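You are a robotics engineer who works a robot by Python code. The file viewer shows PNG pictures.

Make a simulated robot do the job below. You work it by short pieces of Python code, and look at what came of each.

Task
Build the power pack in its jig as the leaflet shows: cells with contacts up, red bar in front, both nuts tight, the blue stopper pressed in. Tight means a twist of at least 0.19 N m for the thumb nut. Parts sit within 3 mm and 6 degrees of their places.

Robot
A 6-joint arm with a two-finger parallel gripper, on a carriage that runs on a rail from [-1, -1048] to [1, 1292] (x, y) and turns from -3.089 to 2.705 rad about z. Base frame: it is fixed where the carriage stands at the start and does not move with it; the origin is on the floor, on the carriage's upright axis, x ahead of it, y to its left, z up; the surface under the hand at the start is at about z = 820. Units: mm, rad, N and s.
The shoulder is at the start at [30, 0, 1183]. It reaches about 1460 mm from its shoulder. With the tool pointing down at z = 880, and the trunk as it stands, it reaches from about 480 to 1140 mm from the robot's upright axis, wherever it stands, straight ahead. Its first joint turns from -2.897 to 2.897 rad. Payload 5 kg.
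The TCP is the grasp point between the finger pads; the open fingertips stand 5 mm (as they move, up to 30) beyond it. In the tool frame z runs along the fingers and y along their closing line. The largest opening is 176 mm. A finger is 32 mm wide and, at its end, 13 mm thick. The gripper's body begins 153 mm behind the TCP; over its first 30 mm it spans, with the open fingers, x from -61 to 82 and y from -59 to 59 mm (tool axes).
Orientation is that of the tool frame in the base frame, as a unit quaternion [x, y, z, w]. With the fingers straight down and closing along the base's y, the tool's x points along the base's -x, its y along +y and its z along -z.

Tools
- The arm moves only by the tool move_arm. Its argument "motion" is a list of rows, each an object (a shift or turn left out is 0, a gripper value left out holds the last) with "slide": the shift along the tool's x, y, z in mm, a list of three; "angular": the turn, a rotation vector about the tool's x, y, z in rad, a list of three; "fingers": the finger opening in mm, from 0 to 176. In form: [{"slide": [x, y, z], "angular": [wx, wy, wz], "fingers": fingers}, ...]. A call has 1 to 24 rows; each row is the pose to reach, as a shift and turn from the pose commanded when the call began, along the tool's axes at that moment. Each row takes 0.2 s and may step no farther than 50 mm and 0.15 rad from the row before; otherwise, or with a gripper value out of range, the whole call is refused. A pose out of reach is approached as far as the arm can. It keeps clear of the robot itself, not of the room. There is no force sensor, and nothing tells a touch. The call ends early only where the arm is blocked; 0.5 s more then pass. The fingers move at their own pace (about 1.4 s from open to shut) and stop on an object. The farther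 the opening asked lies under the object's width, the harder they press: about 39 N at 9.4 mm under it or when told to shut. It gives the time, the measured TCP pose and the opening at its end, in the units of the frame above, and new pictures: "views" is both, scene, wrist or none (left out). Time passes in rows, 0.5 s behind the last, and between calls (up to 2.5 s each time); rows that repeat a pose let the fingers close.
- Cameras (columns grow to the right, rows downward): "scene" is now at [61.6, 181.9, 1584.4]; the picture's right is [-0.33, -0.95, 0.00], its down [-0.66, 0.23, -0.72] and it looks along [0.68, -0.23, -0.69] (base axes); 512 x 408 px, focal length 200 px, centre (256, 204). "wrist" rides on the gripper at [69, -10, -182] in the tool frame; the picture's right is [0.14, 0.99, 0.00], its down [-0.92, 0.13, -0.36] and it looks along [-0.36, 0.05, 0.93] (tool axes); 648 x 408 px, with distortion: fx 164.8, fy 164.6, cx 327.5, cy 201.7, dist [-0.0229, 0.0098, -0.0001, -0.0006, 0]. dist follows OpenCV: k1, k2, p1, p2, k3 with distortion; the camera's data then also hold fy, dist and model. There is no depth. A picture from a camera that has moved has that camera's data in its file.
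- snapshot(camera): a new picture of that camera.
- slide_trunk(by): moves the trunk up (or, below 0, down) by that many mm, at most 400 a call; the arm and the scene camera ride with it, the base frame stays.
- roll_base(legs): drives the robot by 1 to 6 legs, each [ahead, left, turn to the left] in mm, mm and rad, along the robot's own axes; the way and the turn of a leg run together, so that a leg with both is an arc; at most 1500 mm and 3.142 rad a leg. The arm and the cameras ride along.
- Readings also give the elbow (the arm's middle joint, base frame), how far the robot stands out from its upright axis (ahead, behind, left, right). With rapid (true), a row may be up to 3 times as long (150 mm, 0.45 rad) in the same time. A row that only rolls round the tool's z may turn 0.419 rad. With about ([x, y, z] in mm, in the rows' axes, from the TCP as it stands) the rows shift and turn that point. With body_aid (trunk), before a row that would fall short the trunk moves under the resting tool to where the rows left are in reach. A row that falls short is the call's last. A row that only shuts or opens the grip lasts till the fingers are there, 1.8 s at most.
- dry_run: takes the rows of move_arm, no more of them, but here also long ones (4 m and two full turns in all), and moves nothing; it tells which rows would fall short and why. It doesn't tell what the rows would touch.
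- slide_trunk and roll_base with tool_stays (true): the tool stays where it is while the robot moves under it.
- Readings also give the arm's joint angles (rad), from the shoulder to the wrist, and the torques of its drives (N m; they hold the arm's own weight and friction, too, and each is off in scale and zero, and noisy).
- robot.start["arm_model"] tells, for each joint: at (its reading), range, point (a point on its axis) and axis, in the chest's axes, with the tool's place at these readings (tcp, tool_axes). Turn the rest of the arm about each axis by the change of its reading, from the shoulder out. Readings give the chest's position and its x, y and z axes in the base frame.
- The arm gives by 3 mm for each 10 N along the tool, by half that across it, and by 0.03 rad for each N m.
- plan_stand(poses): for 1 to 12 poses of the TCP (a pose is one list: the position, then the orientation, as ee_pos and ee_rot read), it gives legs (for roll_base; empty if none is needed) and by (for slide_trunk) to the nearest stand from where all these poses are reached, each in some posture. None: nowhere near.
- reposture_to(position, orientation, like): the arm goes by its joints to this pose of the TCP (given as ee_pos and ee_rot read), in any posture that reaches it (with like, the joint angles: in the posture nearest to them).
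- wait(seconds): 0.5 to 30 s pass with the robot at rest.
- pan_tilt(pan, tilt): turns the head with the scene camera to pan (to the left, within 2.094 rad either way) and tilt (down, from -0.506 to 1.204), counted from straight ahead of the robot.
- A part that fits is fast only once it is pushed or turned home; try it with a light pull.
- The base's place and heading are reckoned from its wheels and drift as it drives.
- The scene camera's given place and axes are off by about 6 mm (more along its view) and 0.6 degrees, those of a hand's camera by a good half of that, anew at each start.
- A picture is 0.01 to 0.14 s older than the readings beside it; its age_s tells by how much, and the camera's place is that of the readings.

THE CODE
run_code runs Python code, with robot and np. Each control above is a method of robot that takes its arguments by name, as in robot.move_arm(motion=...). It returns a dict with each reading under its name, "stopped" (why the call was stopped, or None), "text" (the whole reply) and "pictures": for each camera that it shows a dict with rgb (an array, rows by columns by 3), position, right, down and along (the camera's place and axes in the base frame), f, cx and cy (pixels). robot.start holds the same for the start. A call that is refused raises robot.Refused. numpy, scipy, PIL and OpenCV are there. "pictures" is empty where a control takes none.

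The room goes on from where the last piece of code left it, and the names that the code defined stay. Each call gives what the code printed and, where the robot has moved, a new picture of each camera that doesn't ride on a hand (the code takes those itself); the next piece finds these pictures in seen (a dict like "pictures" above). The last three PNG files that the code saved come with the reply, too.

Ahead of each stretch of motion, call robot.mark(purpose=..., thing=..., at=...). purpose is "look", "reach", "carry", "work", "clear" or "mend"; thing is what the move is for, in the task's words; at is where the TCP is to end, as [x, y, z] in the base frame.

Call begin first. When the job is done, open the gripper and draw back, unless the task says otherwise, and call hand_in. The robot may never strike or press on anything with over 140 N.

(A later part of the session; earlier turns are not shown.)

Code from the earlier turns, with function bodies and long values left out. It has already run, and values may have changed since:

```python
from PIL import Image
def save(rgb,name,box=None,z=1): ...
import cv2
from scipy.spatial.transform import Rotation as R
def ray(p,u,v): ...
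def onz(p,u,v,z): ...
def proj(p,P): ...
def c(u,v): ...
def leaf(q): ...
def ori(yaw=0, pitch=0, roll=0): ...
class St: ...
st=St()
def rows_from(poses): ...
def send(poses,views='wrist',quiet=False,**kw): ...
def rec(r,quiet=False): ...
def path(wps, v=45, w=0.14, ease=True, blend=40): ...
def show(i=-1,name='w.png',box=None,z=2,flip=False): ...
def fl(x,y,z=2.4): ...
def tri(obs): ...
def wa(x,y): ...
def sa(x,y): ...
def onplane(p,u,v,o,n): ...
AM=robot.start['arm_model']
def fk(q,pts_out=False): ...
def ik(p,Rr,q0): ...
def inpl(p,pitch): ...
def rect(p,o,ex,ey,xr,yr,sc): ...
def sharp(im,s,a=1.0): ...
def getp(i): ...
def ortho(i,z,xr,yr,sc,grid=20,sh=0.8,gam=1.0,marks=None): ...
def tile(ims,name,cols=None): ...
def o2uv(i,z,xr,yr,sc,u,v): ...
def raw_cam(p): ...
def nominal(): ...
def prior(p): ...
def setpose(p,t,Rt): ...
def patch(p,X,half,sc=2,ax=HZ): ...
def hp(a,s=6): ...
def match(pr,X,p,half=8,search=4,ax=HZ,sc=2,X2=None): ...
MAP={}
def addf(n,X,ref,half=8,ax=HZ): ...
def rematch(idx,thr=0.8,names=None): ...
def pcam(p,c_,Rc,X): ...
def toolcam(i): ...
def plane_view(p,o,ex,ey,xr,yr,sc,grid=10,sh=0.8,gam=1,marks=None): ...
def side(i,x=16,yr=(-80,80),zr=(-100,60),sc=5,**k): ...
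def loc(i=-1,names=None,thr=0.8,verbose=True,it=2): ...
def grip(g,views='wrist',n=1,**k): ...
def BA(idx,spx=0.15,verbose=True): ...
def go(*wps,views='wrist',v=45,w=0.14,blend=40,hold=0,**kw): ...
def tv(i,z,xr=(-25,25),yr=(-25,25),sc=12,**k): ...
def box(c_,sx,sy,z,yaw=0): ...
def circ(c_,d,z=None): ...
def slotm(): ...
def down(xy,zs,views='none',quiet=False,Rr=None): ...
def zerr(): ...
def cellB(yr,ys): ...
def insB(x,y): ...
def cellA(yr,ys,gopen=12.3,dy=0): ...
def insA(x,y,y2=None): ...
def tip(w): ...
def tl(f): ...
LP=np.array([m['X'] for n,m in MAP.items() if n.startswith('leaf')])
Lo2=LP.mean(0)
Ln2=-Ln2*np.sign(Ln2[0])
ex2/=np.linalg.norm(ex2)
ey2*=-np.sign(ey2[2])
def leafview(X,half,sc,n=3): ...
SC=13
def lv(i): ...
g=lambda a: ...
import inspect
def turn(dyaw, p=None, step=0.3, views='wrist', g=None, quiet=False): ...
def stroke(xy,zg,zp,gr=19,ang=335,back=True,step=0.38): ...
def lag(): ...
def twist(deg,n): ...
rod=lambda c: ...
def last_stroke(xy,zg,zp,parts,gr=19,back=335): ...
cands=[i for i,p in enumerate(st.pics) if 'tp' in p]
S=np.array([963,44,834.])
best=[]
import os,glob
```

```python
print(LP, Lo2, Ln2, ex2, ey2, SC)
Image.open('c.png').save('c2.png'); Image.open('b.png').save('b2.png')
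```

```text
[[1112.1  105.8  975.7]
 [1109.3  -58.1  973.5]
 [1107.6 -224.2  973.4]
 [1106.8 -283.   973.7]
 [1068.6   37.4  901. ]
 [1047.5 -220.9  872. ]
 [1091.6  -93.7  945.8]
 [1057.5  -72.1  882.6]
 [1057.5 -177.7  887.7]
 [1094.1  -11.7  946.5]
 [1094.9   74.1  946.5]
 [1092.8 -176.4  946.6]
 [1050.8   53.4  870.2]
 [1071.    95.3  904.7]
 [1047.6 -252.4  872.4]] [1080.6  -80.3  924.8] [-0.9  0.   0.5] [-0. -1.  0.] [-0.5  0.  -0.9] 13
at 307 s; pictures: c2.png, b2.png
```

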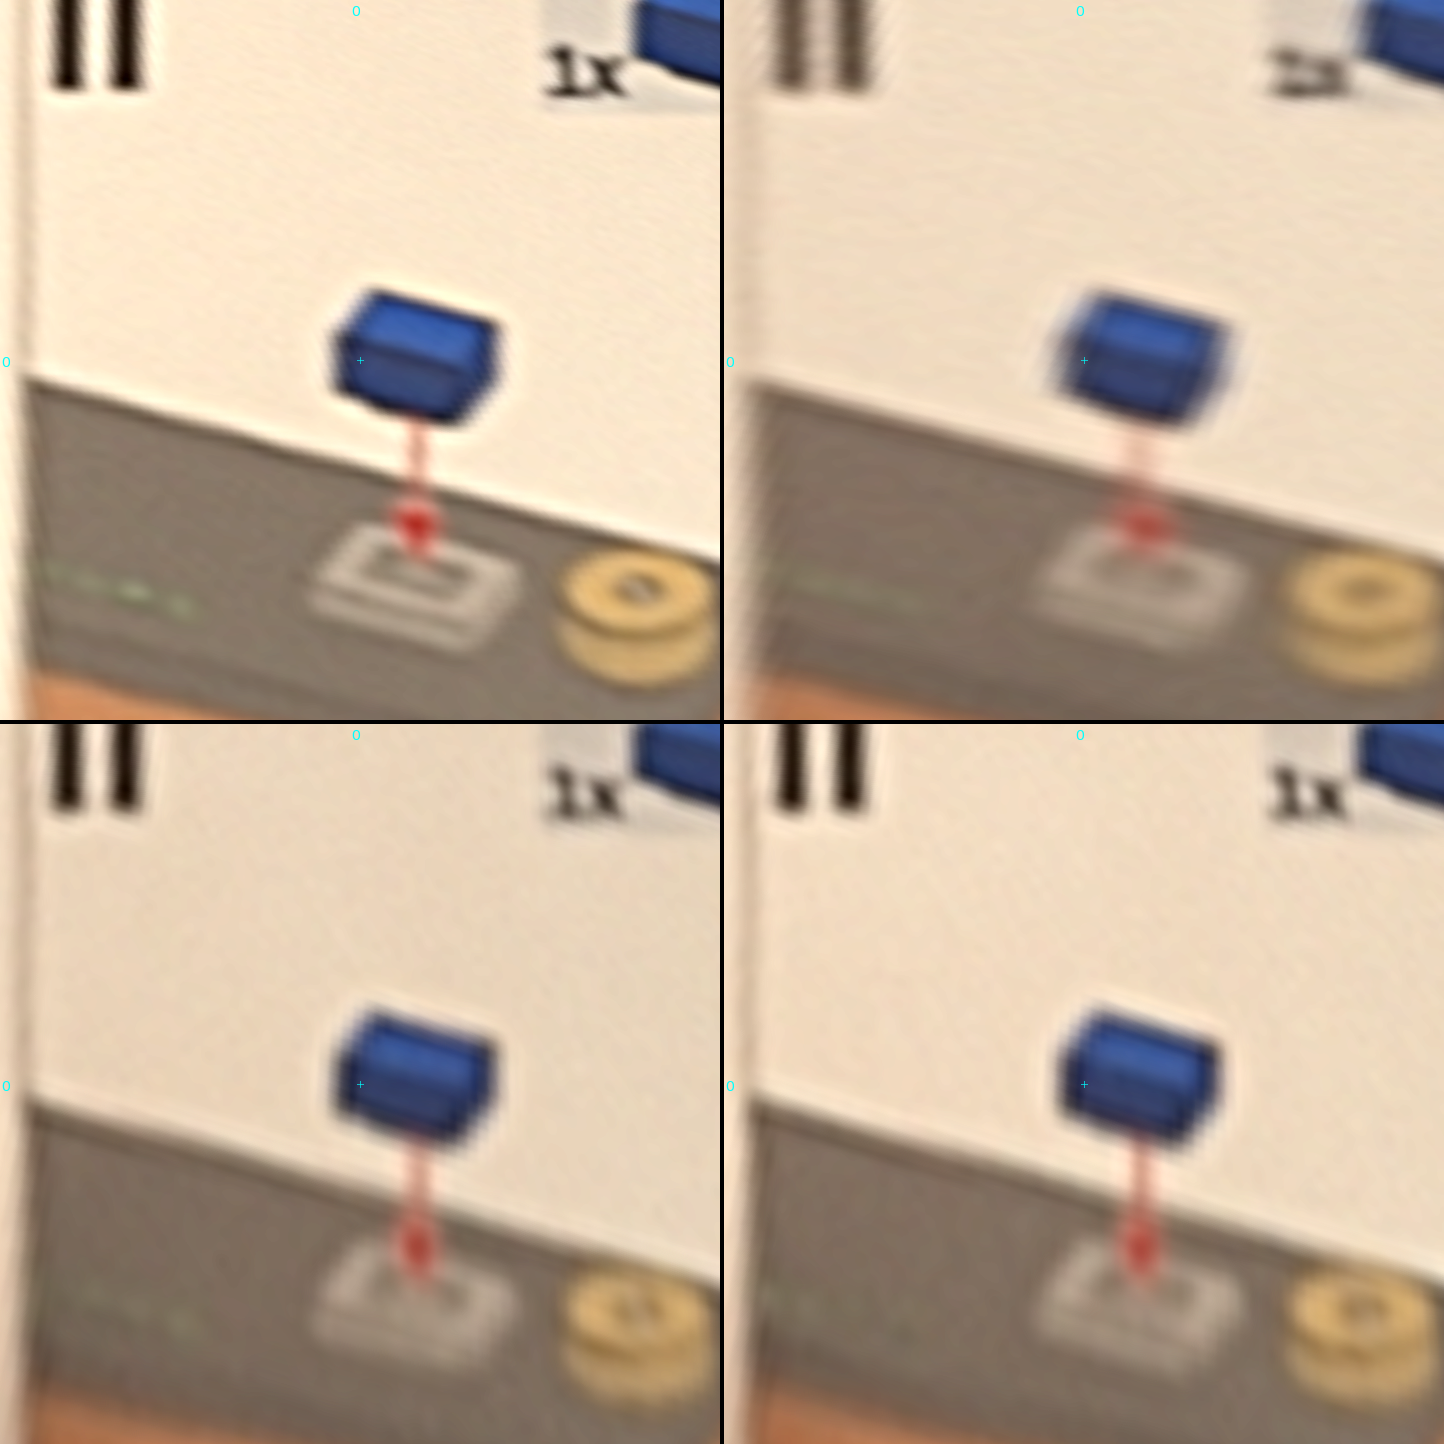

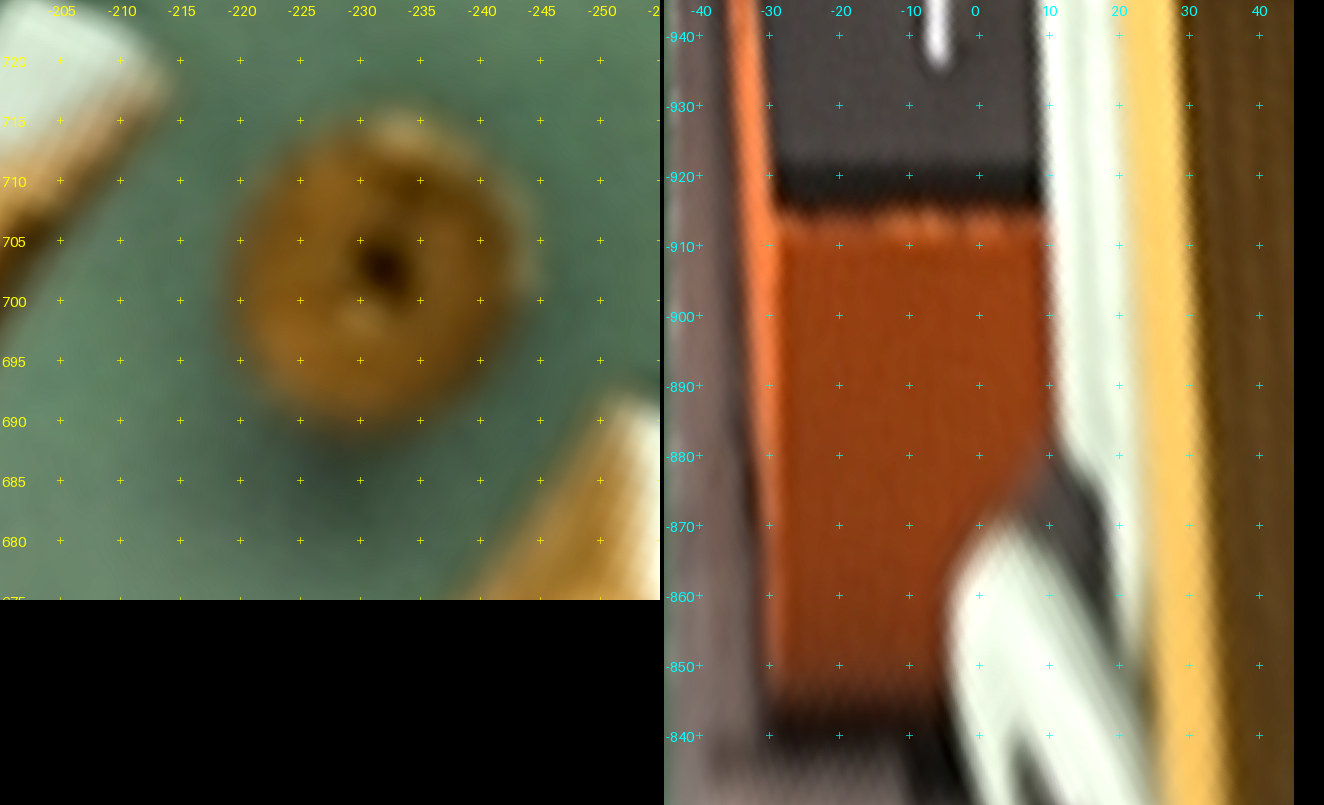

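```python
ims=leafview([1052,-130,878],62,8,n=2)+leafview([1052,-225,878],62,8,n=2)
tile(ims,'a.png',2)
# stopper views, large
tile([ortho(i,832,(942,982),(15,60),14,grid=5) for i in (6,69,76,65,37,68)],'b.png',3)
for i in (6,69,76,65,37,68): print(i,np.array(st.pics[i]['position']))
tile([ortho(i,926,(698,738),(-106,-62),14,grid=5) for i in (99,100,109,110,115,121)],'c.png',3)
```

```text
[(np.float64(0.8626793840301242), 42), (np.float64(0.7861949528931657), 118), (np.float64(0.6233257188198552), 110), (np.float64(0.6184136897568163), 4), (np.float64(0.5784143687659589), 1), (np.float64(0.4347615552443339), 3)]
[(np.float64(1.4676742452795895), 61), (np.float64(1.466007544365096), 60), (np.float64(0.9409405907615498), 59), (np.float64(0.7375029155820914), 119), (np.float64(0.559878474406475), 1), (np.float64(0.44487918218469635), 3)]
6 [ 715.7   82.2 1037.9]
69 [ 835.8   51.  1037.1]
76 [ 762.  -257.5 1083.8]
65 [ 942.5   84.5 1073.1]
37 [ 750.7  -12.7 1040.4]
68 [ 836.    50.4 1078.2]
at 307 s; pictures: a.png, b.png, c.png
```

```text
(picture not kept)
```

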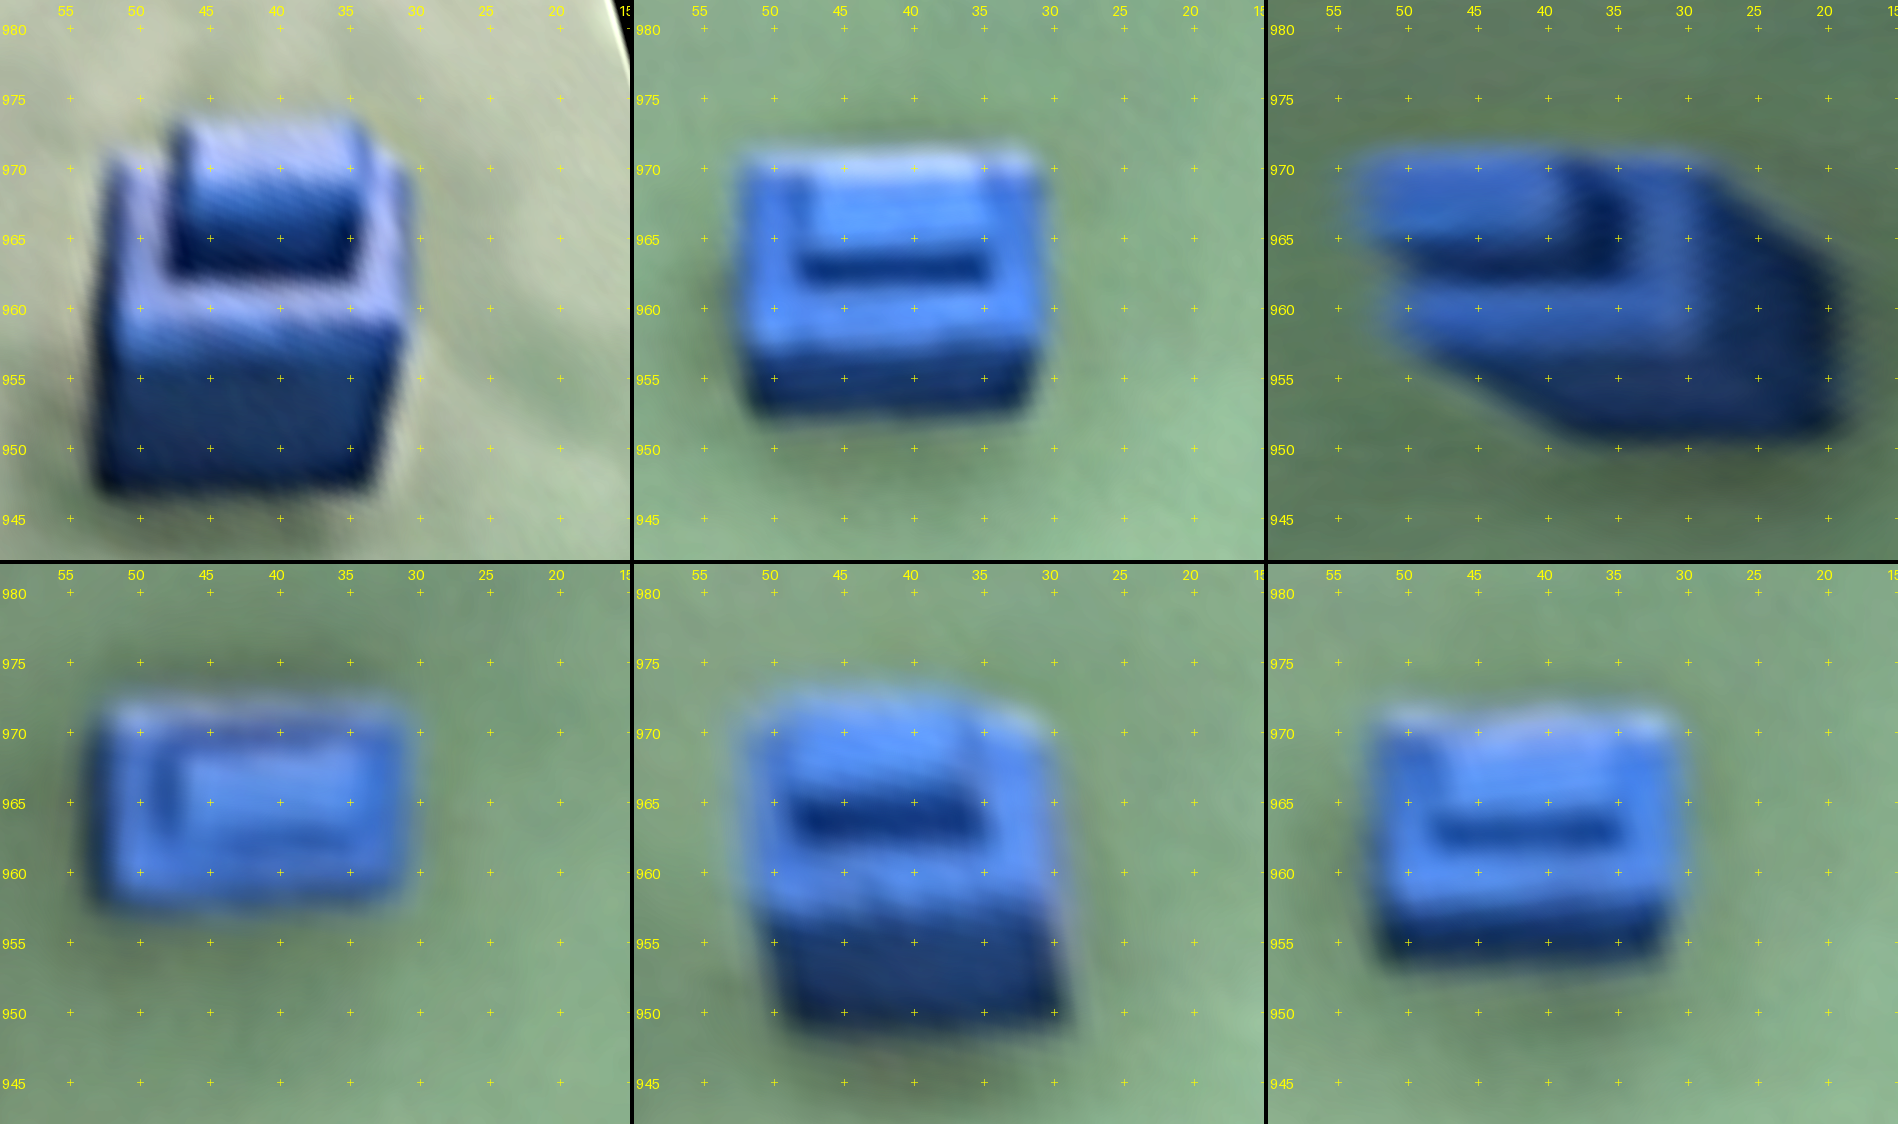

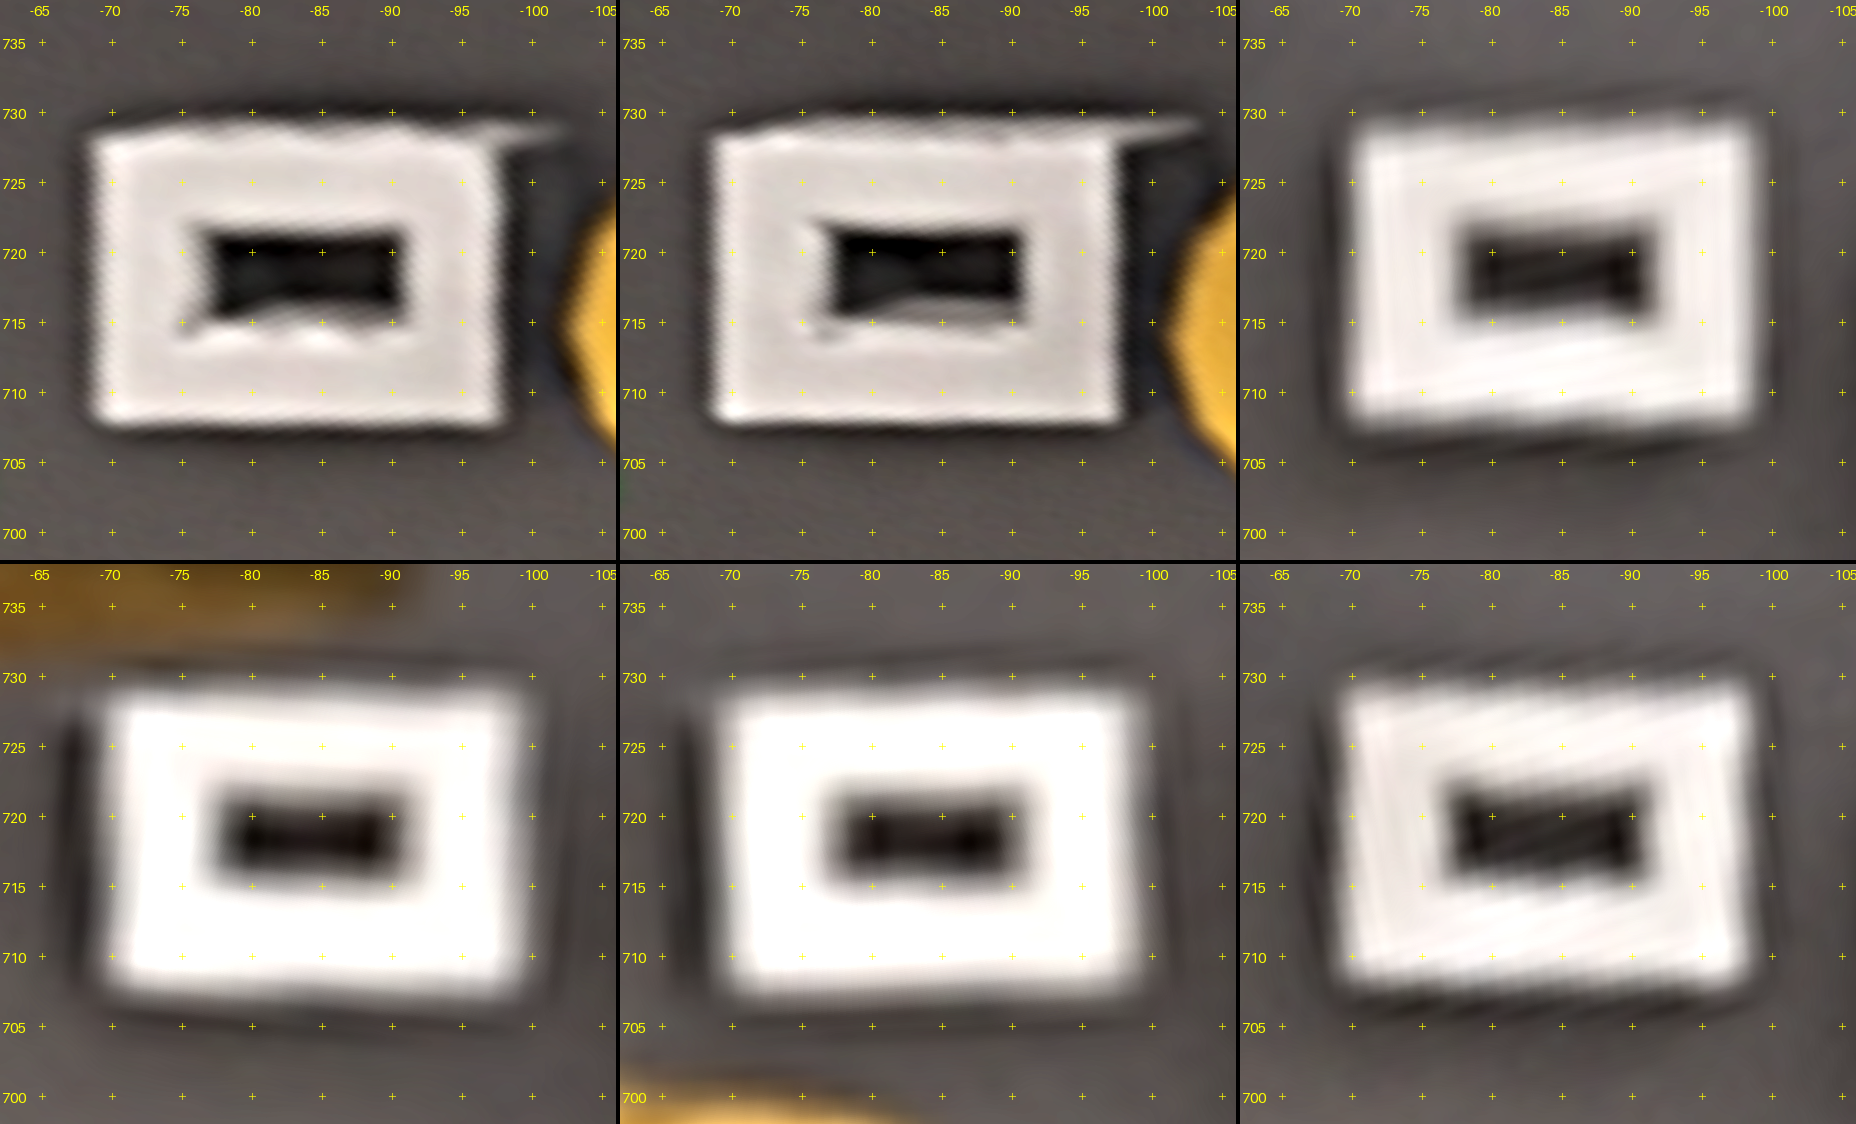

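```python
def Rt(phi,yaw=-90): return R.from_euler('x',phi,degrees=True)*ori(yaw)
def tcp_for(pt_world,pt_tool,Rr): return np.array(pt_world,float)-Rr.apply(pt_tool)
print([ (w,round(float(tip(w)),2)) for w in (9,14,18,22,26,30,36)])
T14=float(tip(14))
PK=tcp_for((965.3,34.2,822),(-16,0,T14),Rt(60))
# part pose in the tool after pick 1 (centre of body, z=826)
c1=Rt(60).inv().apply(np.array([965.3,41.5,826])-PK)
MID=np.array([880,70,831.0])
PL=tcp_for(MID,c1,Rt(-30))
PK2=tcp_for((MID[0],MID[1]+5-27.7,822),(-16,0,T14),Rt(30))
c2=Rt(30).inv().apply(MID-PK2)
PI=tcp_for((718.4,-84.2,932),c2,Rt(-60))
print(PK,c1,PL,PK2,c2,PI)
for nm,P_,R_ in (('pick',PK,Rt(60)),('place',PL,Rt(-30)),('pick2',PK2,Rt(30)),('ins',PI,Rt(-60))):
    print(nm,[np.round(P_+R_.apply([x,0,T14]),1) for x in(-16,16)],'cam',np.round(P_+R_.apply([69,-10,-182])))
seq=[(np.array([718.3,-3.6,985]),st.R,None),(np.array([860,10,975.]),Rt(25,-50),None),(PK+[0,0,40],Rt(60),None),(PK,Rt(60),None),(PK+[0,0,30],Rt(60),None),(PL+[0,0,30],Rt(-30),None),(PL,Rt(-30),None),(PK2,Rt(30),None),(np.array([850,50,990.]),Rt(-10),None),(PI+[0,0,30],Rt(-60),None),(PI,Rt(-60),None)]
d=robot.dry_run(motion=rows_from(seq)); print(d['text'])
print(AM)
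```

```text
[(9, 26.69), (14, 27.37), (18, 27.85), (22, 28.28), (26, 28.67), (30, 29.0), (36, 29.41)]
[965.3  18.5 849.5] [-8.9 -0.  31.7] [880.   93.5 854. ] [880.   47.5 853.7] [ 8.2 -0.  30.9] [718.4 -61.5 954.5]
pick [array([965.3,  34.2, 822. ]), array([965.3,  50.2, 849.7])] cam [ 955. -105. 1000.]
place [array([880. ,  66. , 838.3]), array([880. ,  93.7, 822.3])] cam [870. 244. 977.]
pick2 [array([880. ,  47.3, 822. ]), array([880.,  75., 838.])] cam [ 870.   16. 1046.]
ins [array([718.4, -93.2, 954.7]), array([718.4, -77.2, 927. ])] cam [708. 131. 986.]
every row is in reach
{'at': [0.81489, 0.66602, 0.0, 1.49697, 0.0, 0.97861, -0.81489], 'range': [[-2.86234, 2.86234], [-1.46608, 2.05949], [0.0, 0.0], [0.03491, 2.56563], [-2.86234, 2.86234], [-2.00713, 2.00713], [-3.00197, 3.00197]], 'point': [[30.0, 0.0, -178.0], [30.0, 0.0, 0.0], [112.6, -87.6, 153.2], [329.6, -317.8, 483.0], [432.5, -426.9, 436.3], [614.5, -620.0, 257.8], [614.5, -620.0, 187.8]], 'axis': [[0.0, 0.0, -1.0], [0.7276, 0.686, 0.0], [0.0, 0.0, 0.0], [0.7276, 0.686, 0.0], [0.5692, -0.6037, -0.5582], [0.7276, 0.686, 0.0], [-0.0001, 0.0, -1.0]], 'slides': [False, False, False, False, False, False, False], 'tcp': [614.5, -620.0, -75.2], 'tool_axes': [[-1.0, 0.0, 0.0001], [0.0, 1.0, 0.0], [-0.0001, 0.0, -1.0]]}
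at 307 s; pictures: scene
```

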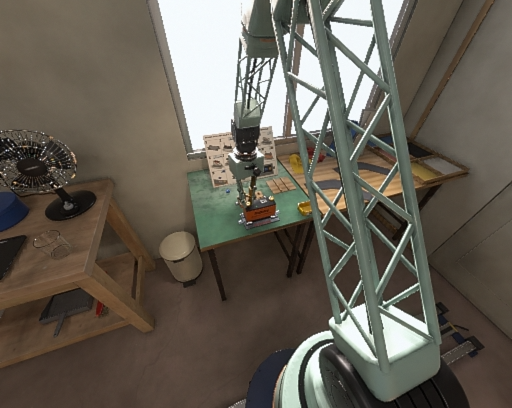

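```python
q=np.array(st.r['joint angles'])
pp=path([(a,b,c) for a,b,c in seq],v=35,w=0.14,blend=15)
for k,(P_,R_,_) in enumerate(pp):
    q=ik(P_,R_,q)
    if k%4==0 or k==len(pp)-1:
        _,_,o=fk(q,True); print(k,np.round(P_),np.round(q,2).tolist(),'wrist',np.round(o[5]))
tile([ortho(i,822,(620,1080),(-380,260),1.5,grid=50) for i in (121,114,99,118)],'a.png',2)
```

```text
0 [718.  -4. 974.] [0.01, 0.61, 0.0, 1.99, 0.0, 0.53, -0.14] wrist [ 718.   -4. 1307.]
4 [784.   3. 980.] [0.08, 0.7, 0.0, 1.78, 0.29, 0.75, 0.02] wrist [ 803.  -64. 1306.]
8 [855.  10. 975.] [0.15, 0.8, 0.0, 1.63, 0.56, 0.87, 0.29] wrist [ 858. -127. 1279.]
12 [919.  15. 927.] [0.24, 1.03, 0.0, 1.36, 0.81, 1.19, 0.52] wrist [ 937. -219. 1163.]
16 [965.  19. 857.] [0.28, 1.25, 0.0, 1.18, 1.02, 1.35, 0.71] wrist [ 965. -270. 1024.]
20 [943.  39. 881.] [0.17, 1.04, 0.0, 1.38, 0.76, 1.0, 0.88] wrist [ 943. -157. 1150.]
24 [913.  65. 882.] [-0.04, 0.92, 0.0, 1.52, 0.12, 0.71, 1.53] wrist [ 913.   39. 1214.]
28 [883.  91. 884.] [-0.28, 0.96, 0.0, 1.51, -0.59, 0.91, 2.27] wrist [ 883.  243. 1180.]
32 [880.  77. 854.] [-0.14, 0.93, 0.0, 1.59, -0.23, 0.66, 1.9] wrist [ 880.  124. 1184.]
36 [880.  52. 854.] [0.09, 0.95, 0.0, 1.6, 0.63, 0.74, 0.97] wrist [ 880.  -80. 1159.]
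40 [861.  49. 939.] [-0.02, 0.8, 0.0, 1.65, 0.14, 0.69, 1.49] wrist [ 861.   20. 1271.]
44 [806.  13. 988.] [-0.21, 0.74, 0.0, 1.75, -0.62, 0.86, 2.24] wrist [ 806.  162. 1286.]
48 [724. -57. 984.] [-0.31, 0.84, 0.0, 1.92, -1.07, 1.17, 2.75] wrist [ 724.  226. 1159.]
50 [718. -62. 955.] [-0.32, 0.9, 0.0, 1.93, -1.1, 1.17, 2.81] wrist [ 718.  227. 1121.]
at 307 s; pictures: a.png
```

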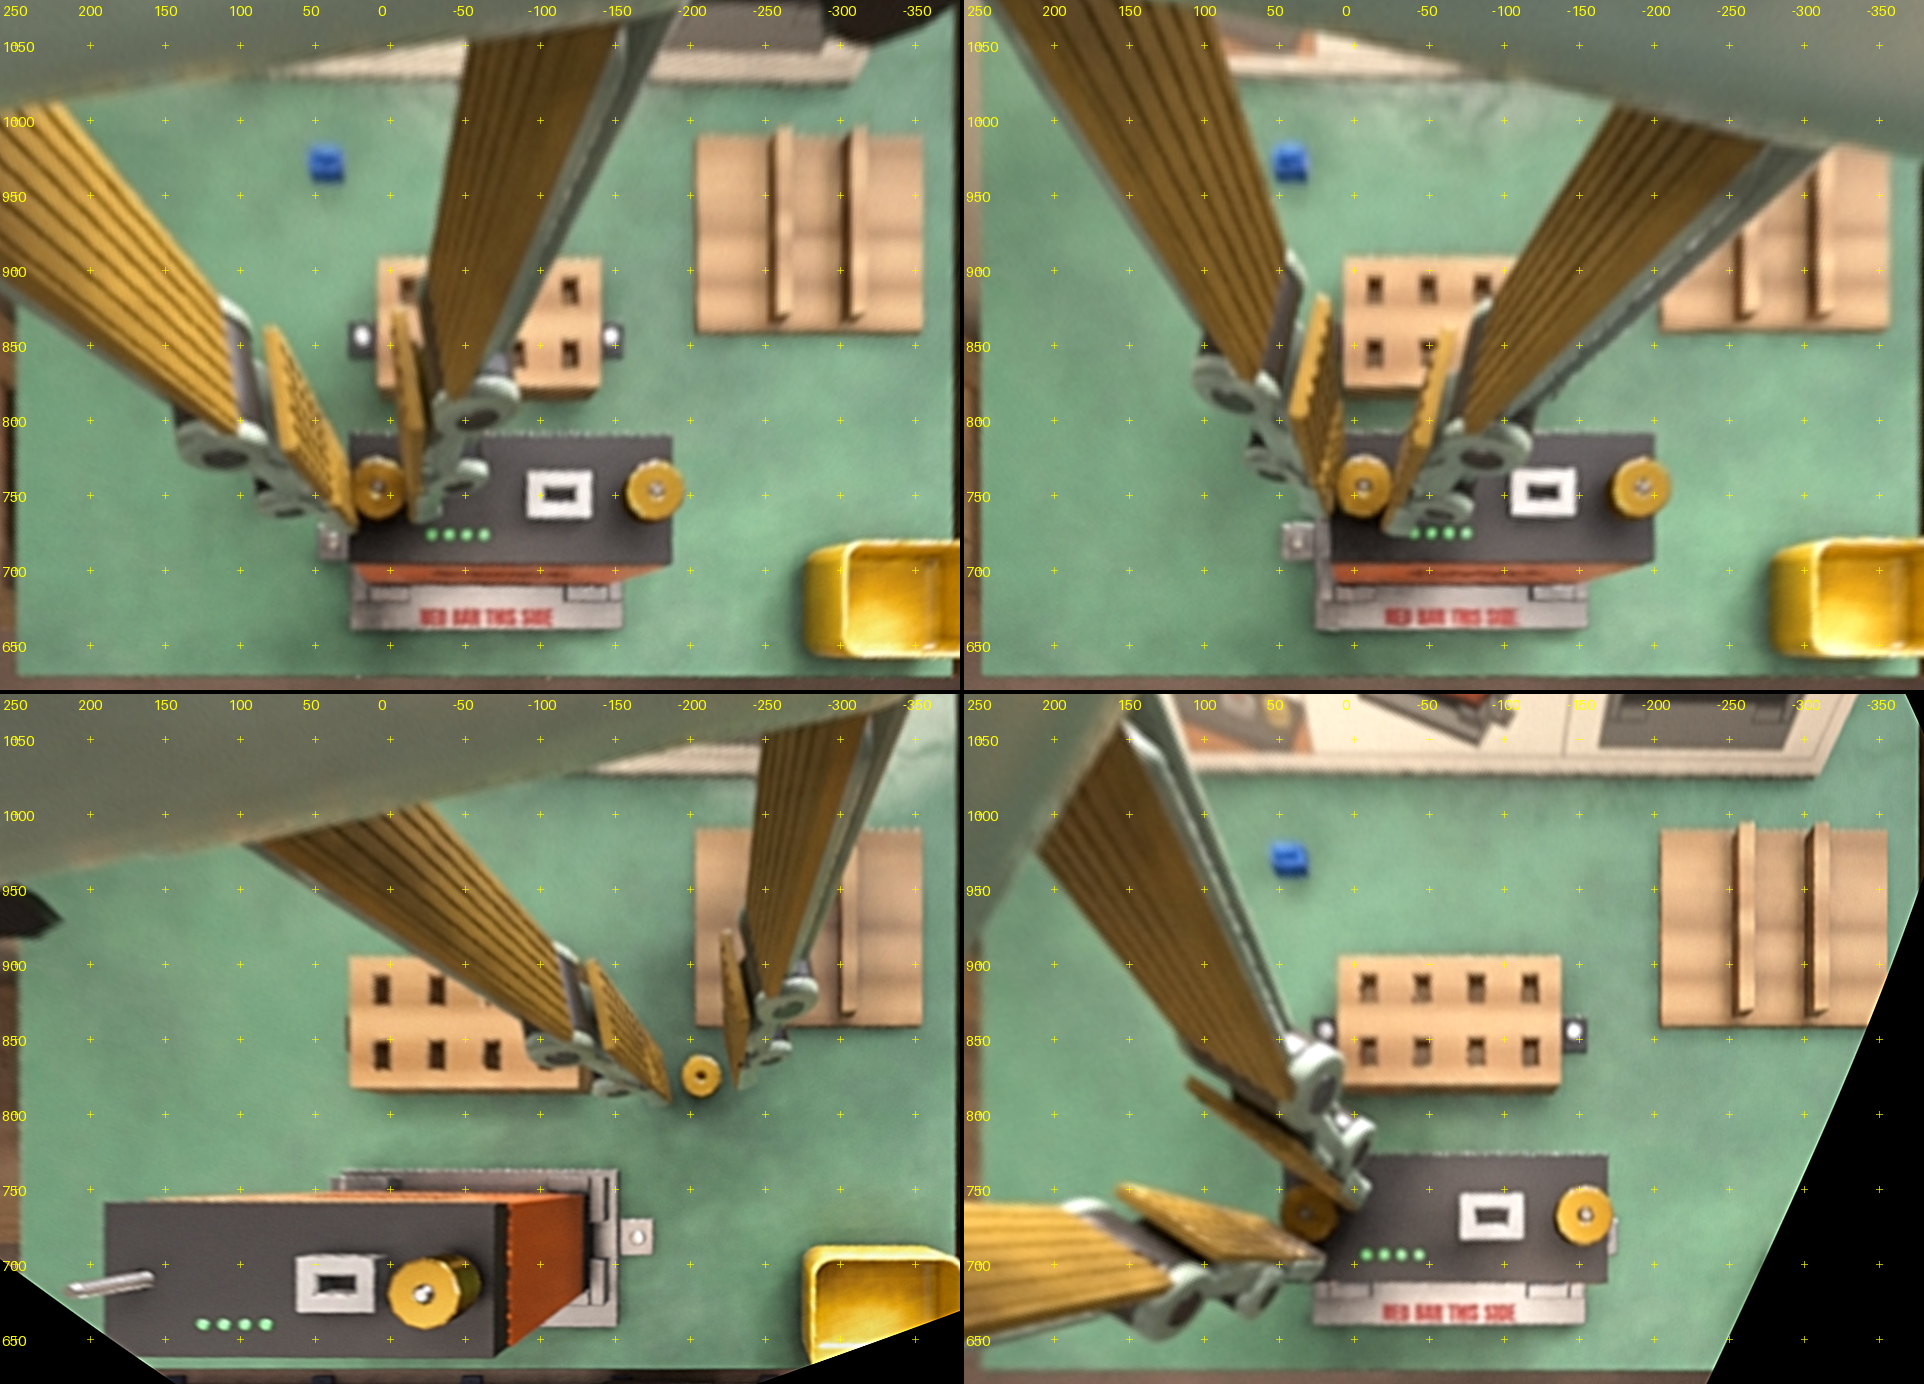

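```python
robot.mark(purpose='clear',thing='thumb nut',at=[718.3,-3.6,985])
grip(33,views='none')
robot.mark(purpose='reach',thing='blue stopper',at=[float(x) for x in PK])
r=go(((718.3,-3.6,990),st.R,None),((860,10,980),Rt(22,-48),27),(PK+[0,-4,48],Rt(60),None),(PK+[0,0,9],Rt(60),None),v=35,blend=18)
p=loc(); print(r['joint angles'])
def stopper_marks(c,Rr):
    # c: centre of the body, Rr: rotation of the part (plug along its +z, length along y)
    out=[]
    for hx,hy,z0,z1 in ((7,11,-6,6),(3.25,6.75,6,10.5)):
        V=np.array([[sx*hx,sy*hy,z] for z in(z0,z1) for sx,sy in((-1,-1),(1,-1),(1,1),(-1,1))])
        V=Rr.apply(V)+c
        out+= [V[[0,1,2,3,0]],V[[4,5,6,7,4]]]+[V[[k,k+4]] for k in range(4)]
    return out
def fing_marks(p,w=None):
    w=p['w'] if w is None else w; t=tip(w); out=[]
    for s_ in(-1,1):
        V=np.array([[-16,s_*w/2,t-25],[-16,s_*w/2,t],[16,s_*w/2,t],[16,s_*w/2,t-25]])
        out.append(p['tp']+p['tR'].apply(V))
    return out
def lookat(p,c,half=25,sc=14,marks=None,gam=1):
    c=np.array(c,float); n=c-np.array(p['position']); n/=np.linalg.norm(n)
    ex=np.cross(n,[0,0,1.]); ex/=np.linalg.norm(ex); ey=np.cross(n,ex)
    return plane_view(p,c,ex,ey,(-half,half),(-half,half),sc,grid=100,marks=marks,gam=gam)
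SC0=np.array([965.3,41.5,826.])
tile([lookat(p,SC0,30,12),lookat(p,SC0,30,12,marks=stopper_marks(SC0,R.identity())+fing_marks(p))],'a.png',2)
show(-1,'b.png',z=2)
```

```text
t=307.2 cmd=[718.3  -3.6 957.3] err=[ 0.  -0.5 -0.4] rerr(mrad)=[ 0.1 -2.   2.6] w=33.5 pic=None tq=[-8.98, -50.01, 1.98, -10.81, 1.21, 0.34, 0.48]
t=311.3 cmd=[965.3  18.5 858.5] err=[ 0.6 -0.7 -0.4] rerr(mrad)=[ 2.8 -1.6  5.6] w=26.4 pic=122 tq=[-8.92, -72.11, 2.29, -13.31, 3.15, 2.24, 0.73]
pic 122: n=11 med=0.30 tcp=[965.4  18.8 859.6] vs cmd [0.1 0.3 1. ] rot [ 3.7 -2.2  6. ] vs read [-0.5  0.4  0.7] w=26.4
[0.281, 1.248, 0.0, 1.168, 1.018, 1.36, 0.707]
at 311 s; pictures: scene, a.png, b.png
```

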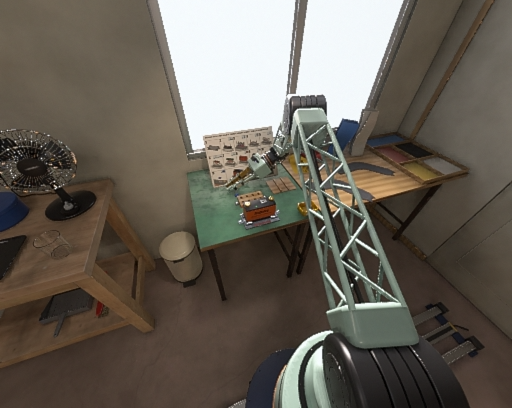

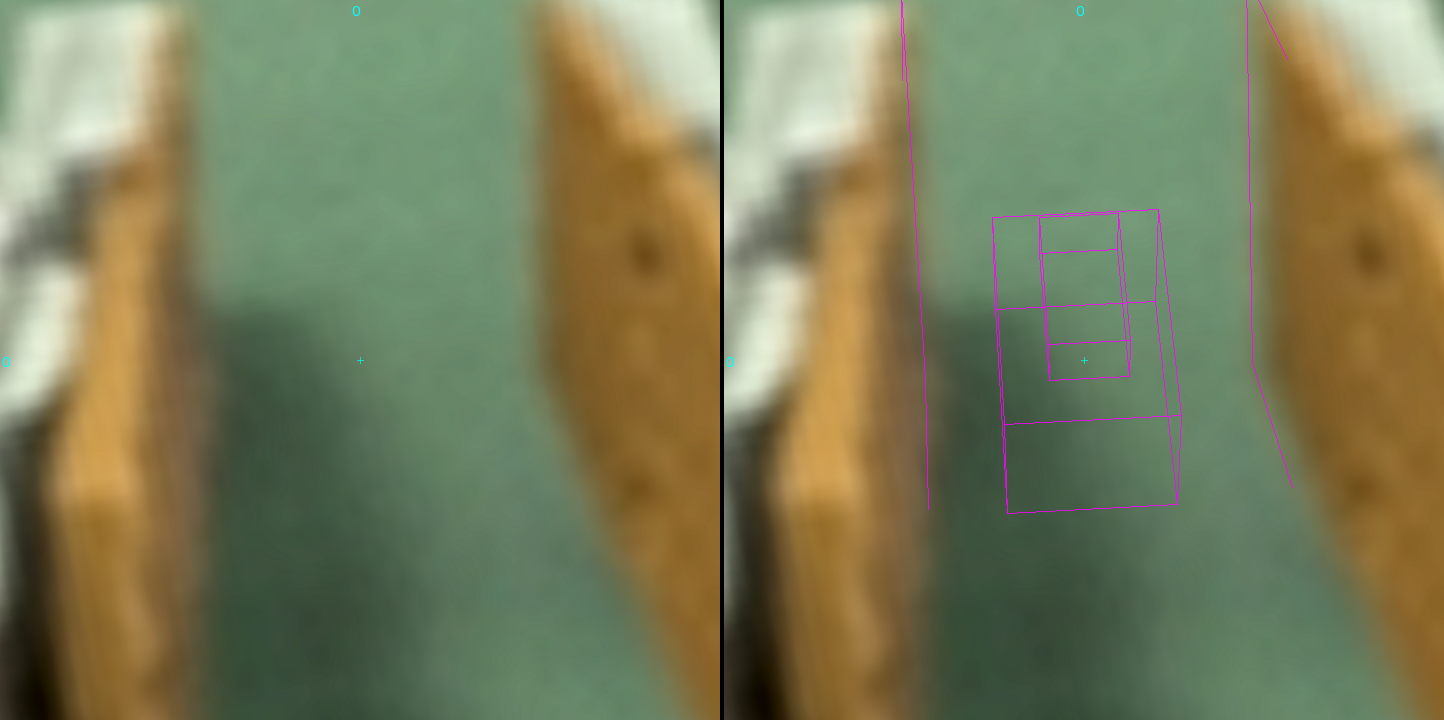

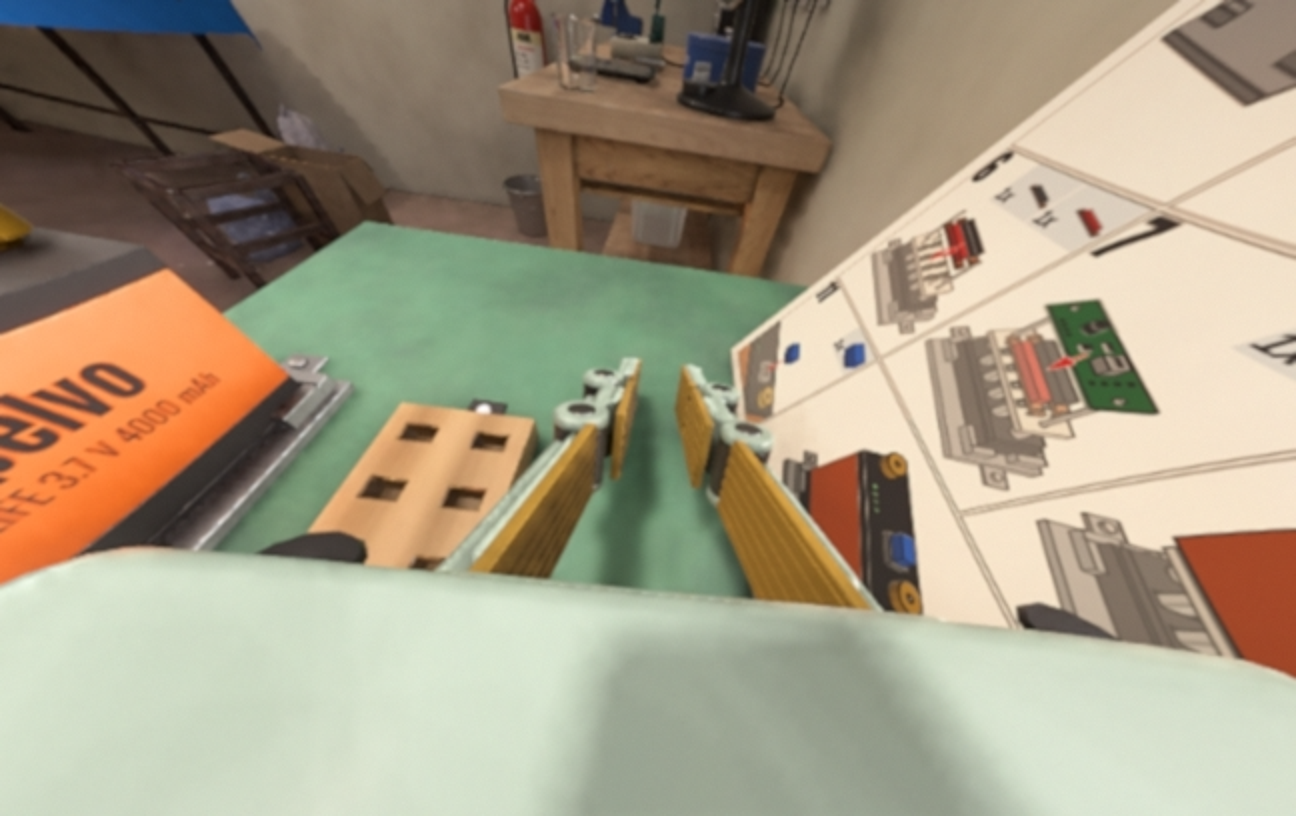

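```python
def blue_blobs(rgb):
    a=rgb.astype(float); m=(a[...,2]>a[...,0]*1.5+10)&(a[...,2]>a[...,1]*1.2+5)
    n,lab,stt,cen=cv2.connectedComponentsWithStats(m.astype(np.uint8))
    return [(np.round(cen[k]).tolist(),int(stt[k,4])) for k in range(1,n) if stt[k,4]>=2]
sc=robot.snapshot(camera='scene')['pictures']['scene']
print(blue_blobs(sc['rgb']))
print(blue_blobs(st.pics[-1]['rgb']))
print(proj(st.pics[-1],SC0[None]))
im=Image.fromarray(sc['rgb'].astype(np.uint8)).crop((160,110,340,300)).resize((1260,1330),Image.BICUBIC); im.save('a.png')
show(-1,'b.png',box=(220,120,440,310),z=6)
```

```text
[([346.0, 132.0], 346), ([330.0, 149.0], 22), ([10.0, 214.0], 455)]
[([62.0, 7.0], 1826), ([303.0, 7.0], 21), ([314.0, 12.0], 22), ([351.0, 27.0], 113), ([396.0, 176.0], 22), ([427.0, 177.0], 56), ([452.0, 275.0], 112)]
[[327.2 202.2]]
at 311 s; pictures: a.png, b.png
```

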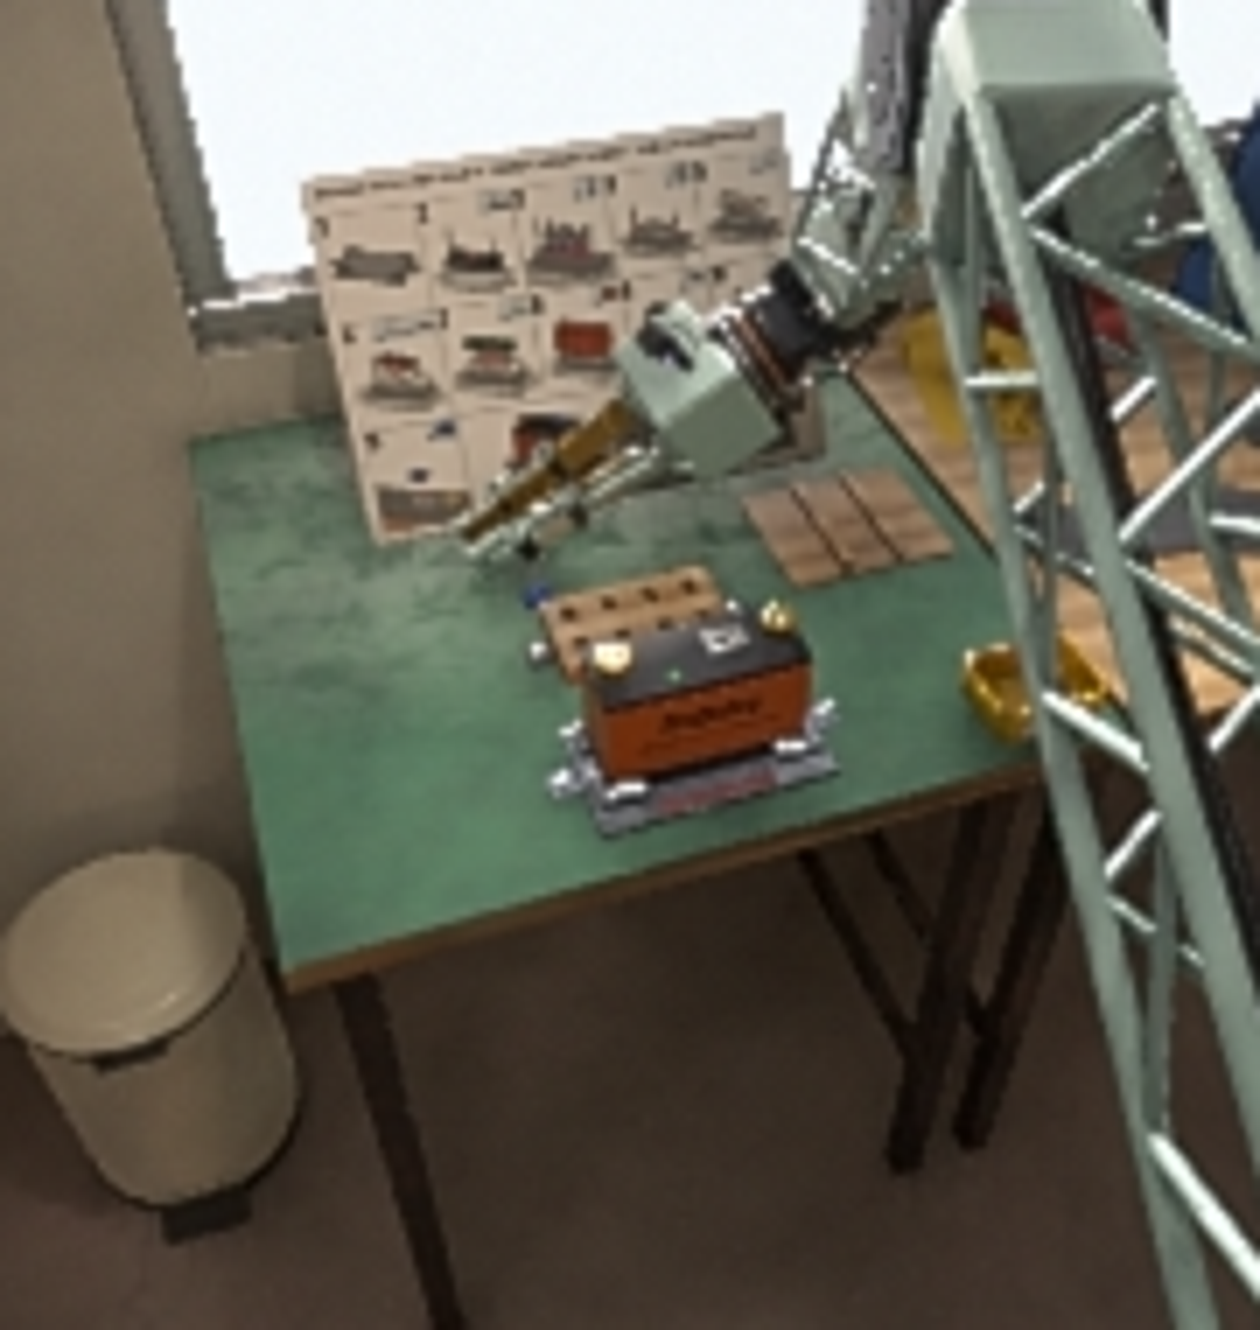

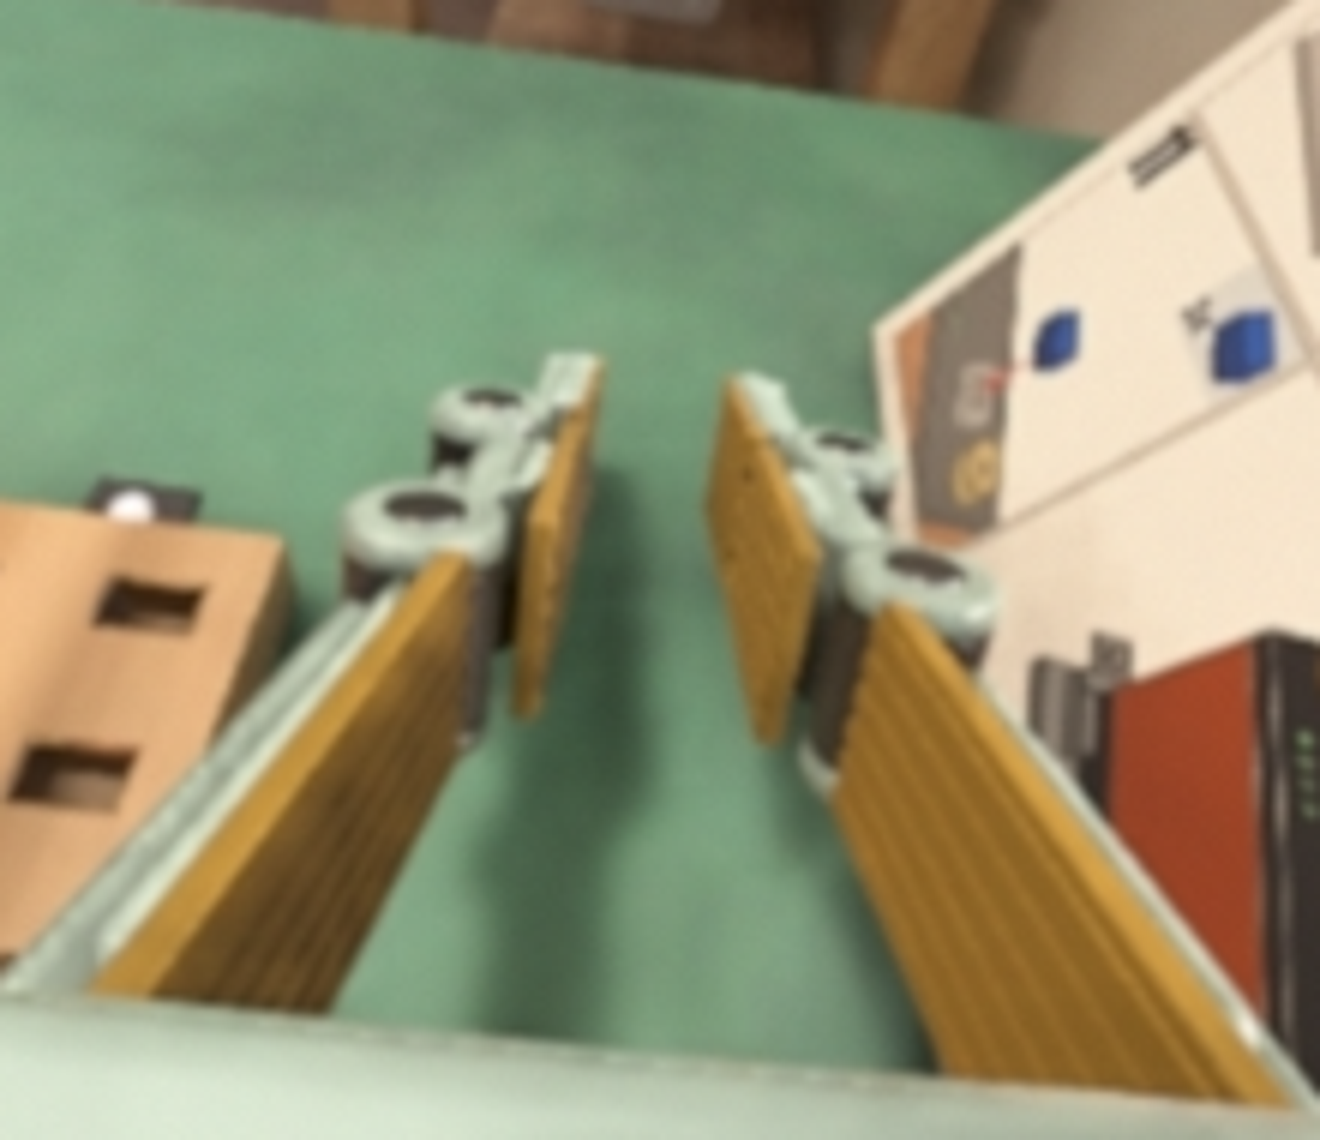

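```python
a=sc['rgb'].astype(float)[188:202,230:244]; b=np.clip(a[...,2]-(a[...,0]+a[...,1])/2-8,0,None)
vv,uu=np.mgrid[188:202,230:244]; u_,v_=(b*uu).sum()/b.sum(),(b*vv).sum()/b.sum(); print(u_,v_)
print('now',onz(sc,u_,v_,828))
print('old place px',proj(sc,SC0[None]), 'rack corner',proj(sc,np.array([[891,7,840.],[851,17,824]])))
p=st.pics[-1]
for n_,m in MAP.items():
    if len(st.pics)-1 in m['obs']: print(n_,np.round(m['X']),np.round(proj(p,m['X'][None])[0]-m['obs'][len(st.pics)-1],2))
Image.fromarray(sc['rgb'].astype(np.uint8)).crop((215,178,260,212)).resize((1080,816),Image.BICUBIC).save('a.png')
```

```text
236.0970464135021 194.37552742616035
now [914.7   9.2 828. ]
old place px [[228.6 190.4]] rack corner [[237.4 195.3]
 [237.7 202.4]]
rackFL [812.   7. 840.] [ 0.  -0.1]
jigBL [764.  27. 828.] [-0.7 -0. ]
boltL [855.  19. 825.] [0.5 0.6]
rackBL [891.   6. 841.] [ 0.1 -0.4]
leaf0 [1112.  106.  976.] [-0.1 -0.3]
leaf4 [1069.   37.  901.] [-0.   0.1]
leaf9 [1094.  -12.  947.] [0.1 0.3]
leaf10 [1095.   74.  947.] [-0.  -0.1]
leaf12 [1051.   53.  870.] [-0.2 -0.1]
leaf13 [1071.   95.  905.] [-0.1 -0. ]
rackL0 [833. -12. 839.] [0.5 0.2]
at 311 s; pictures: a.png
```

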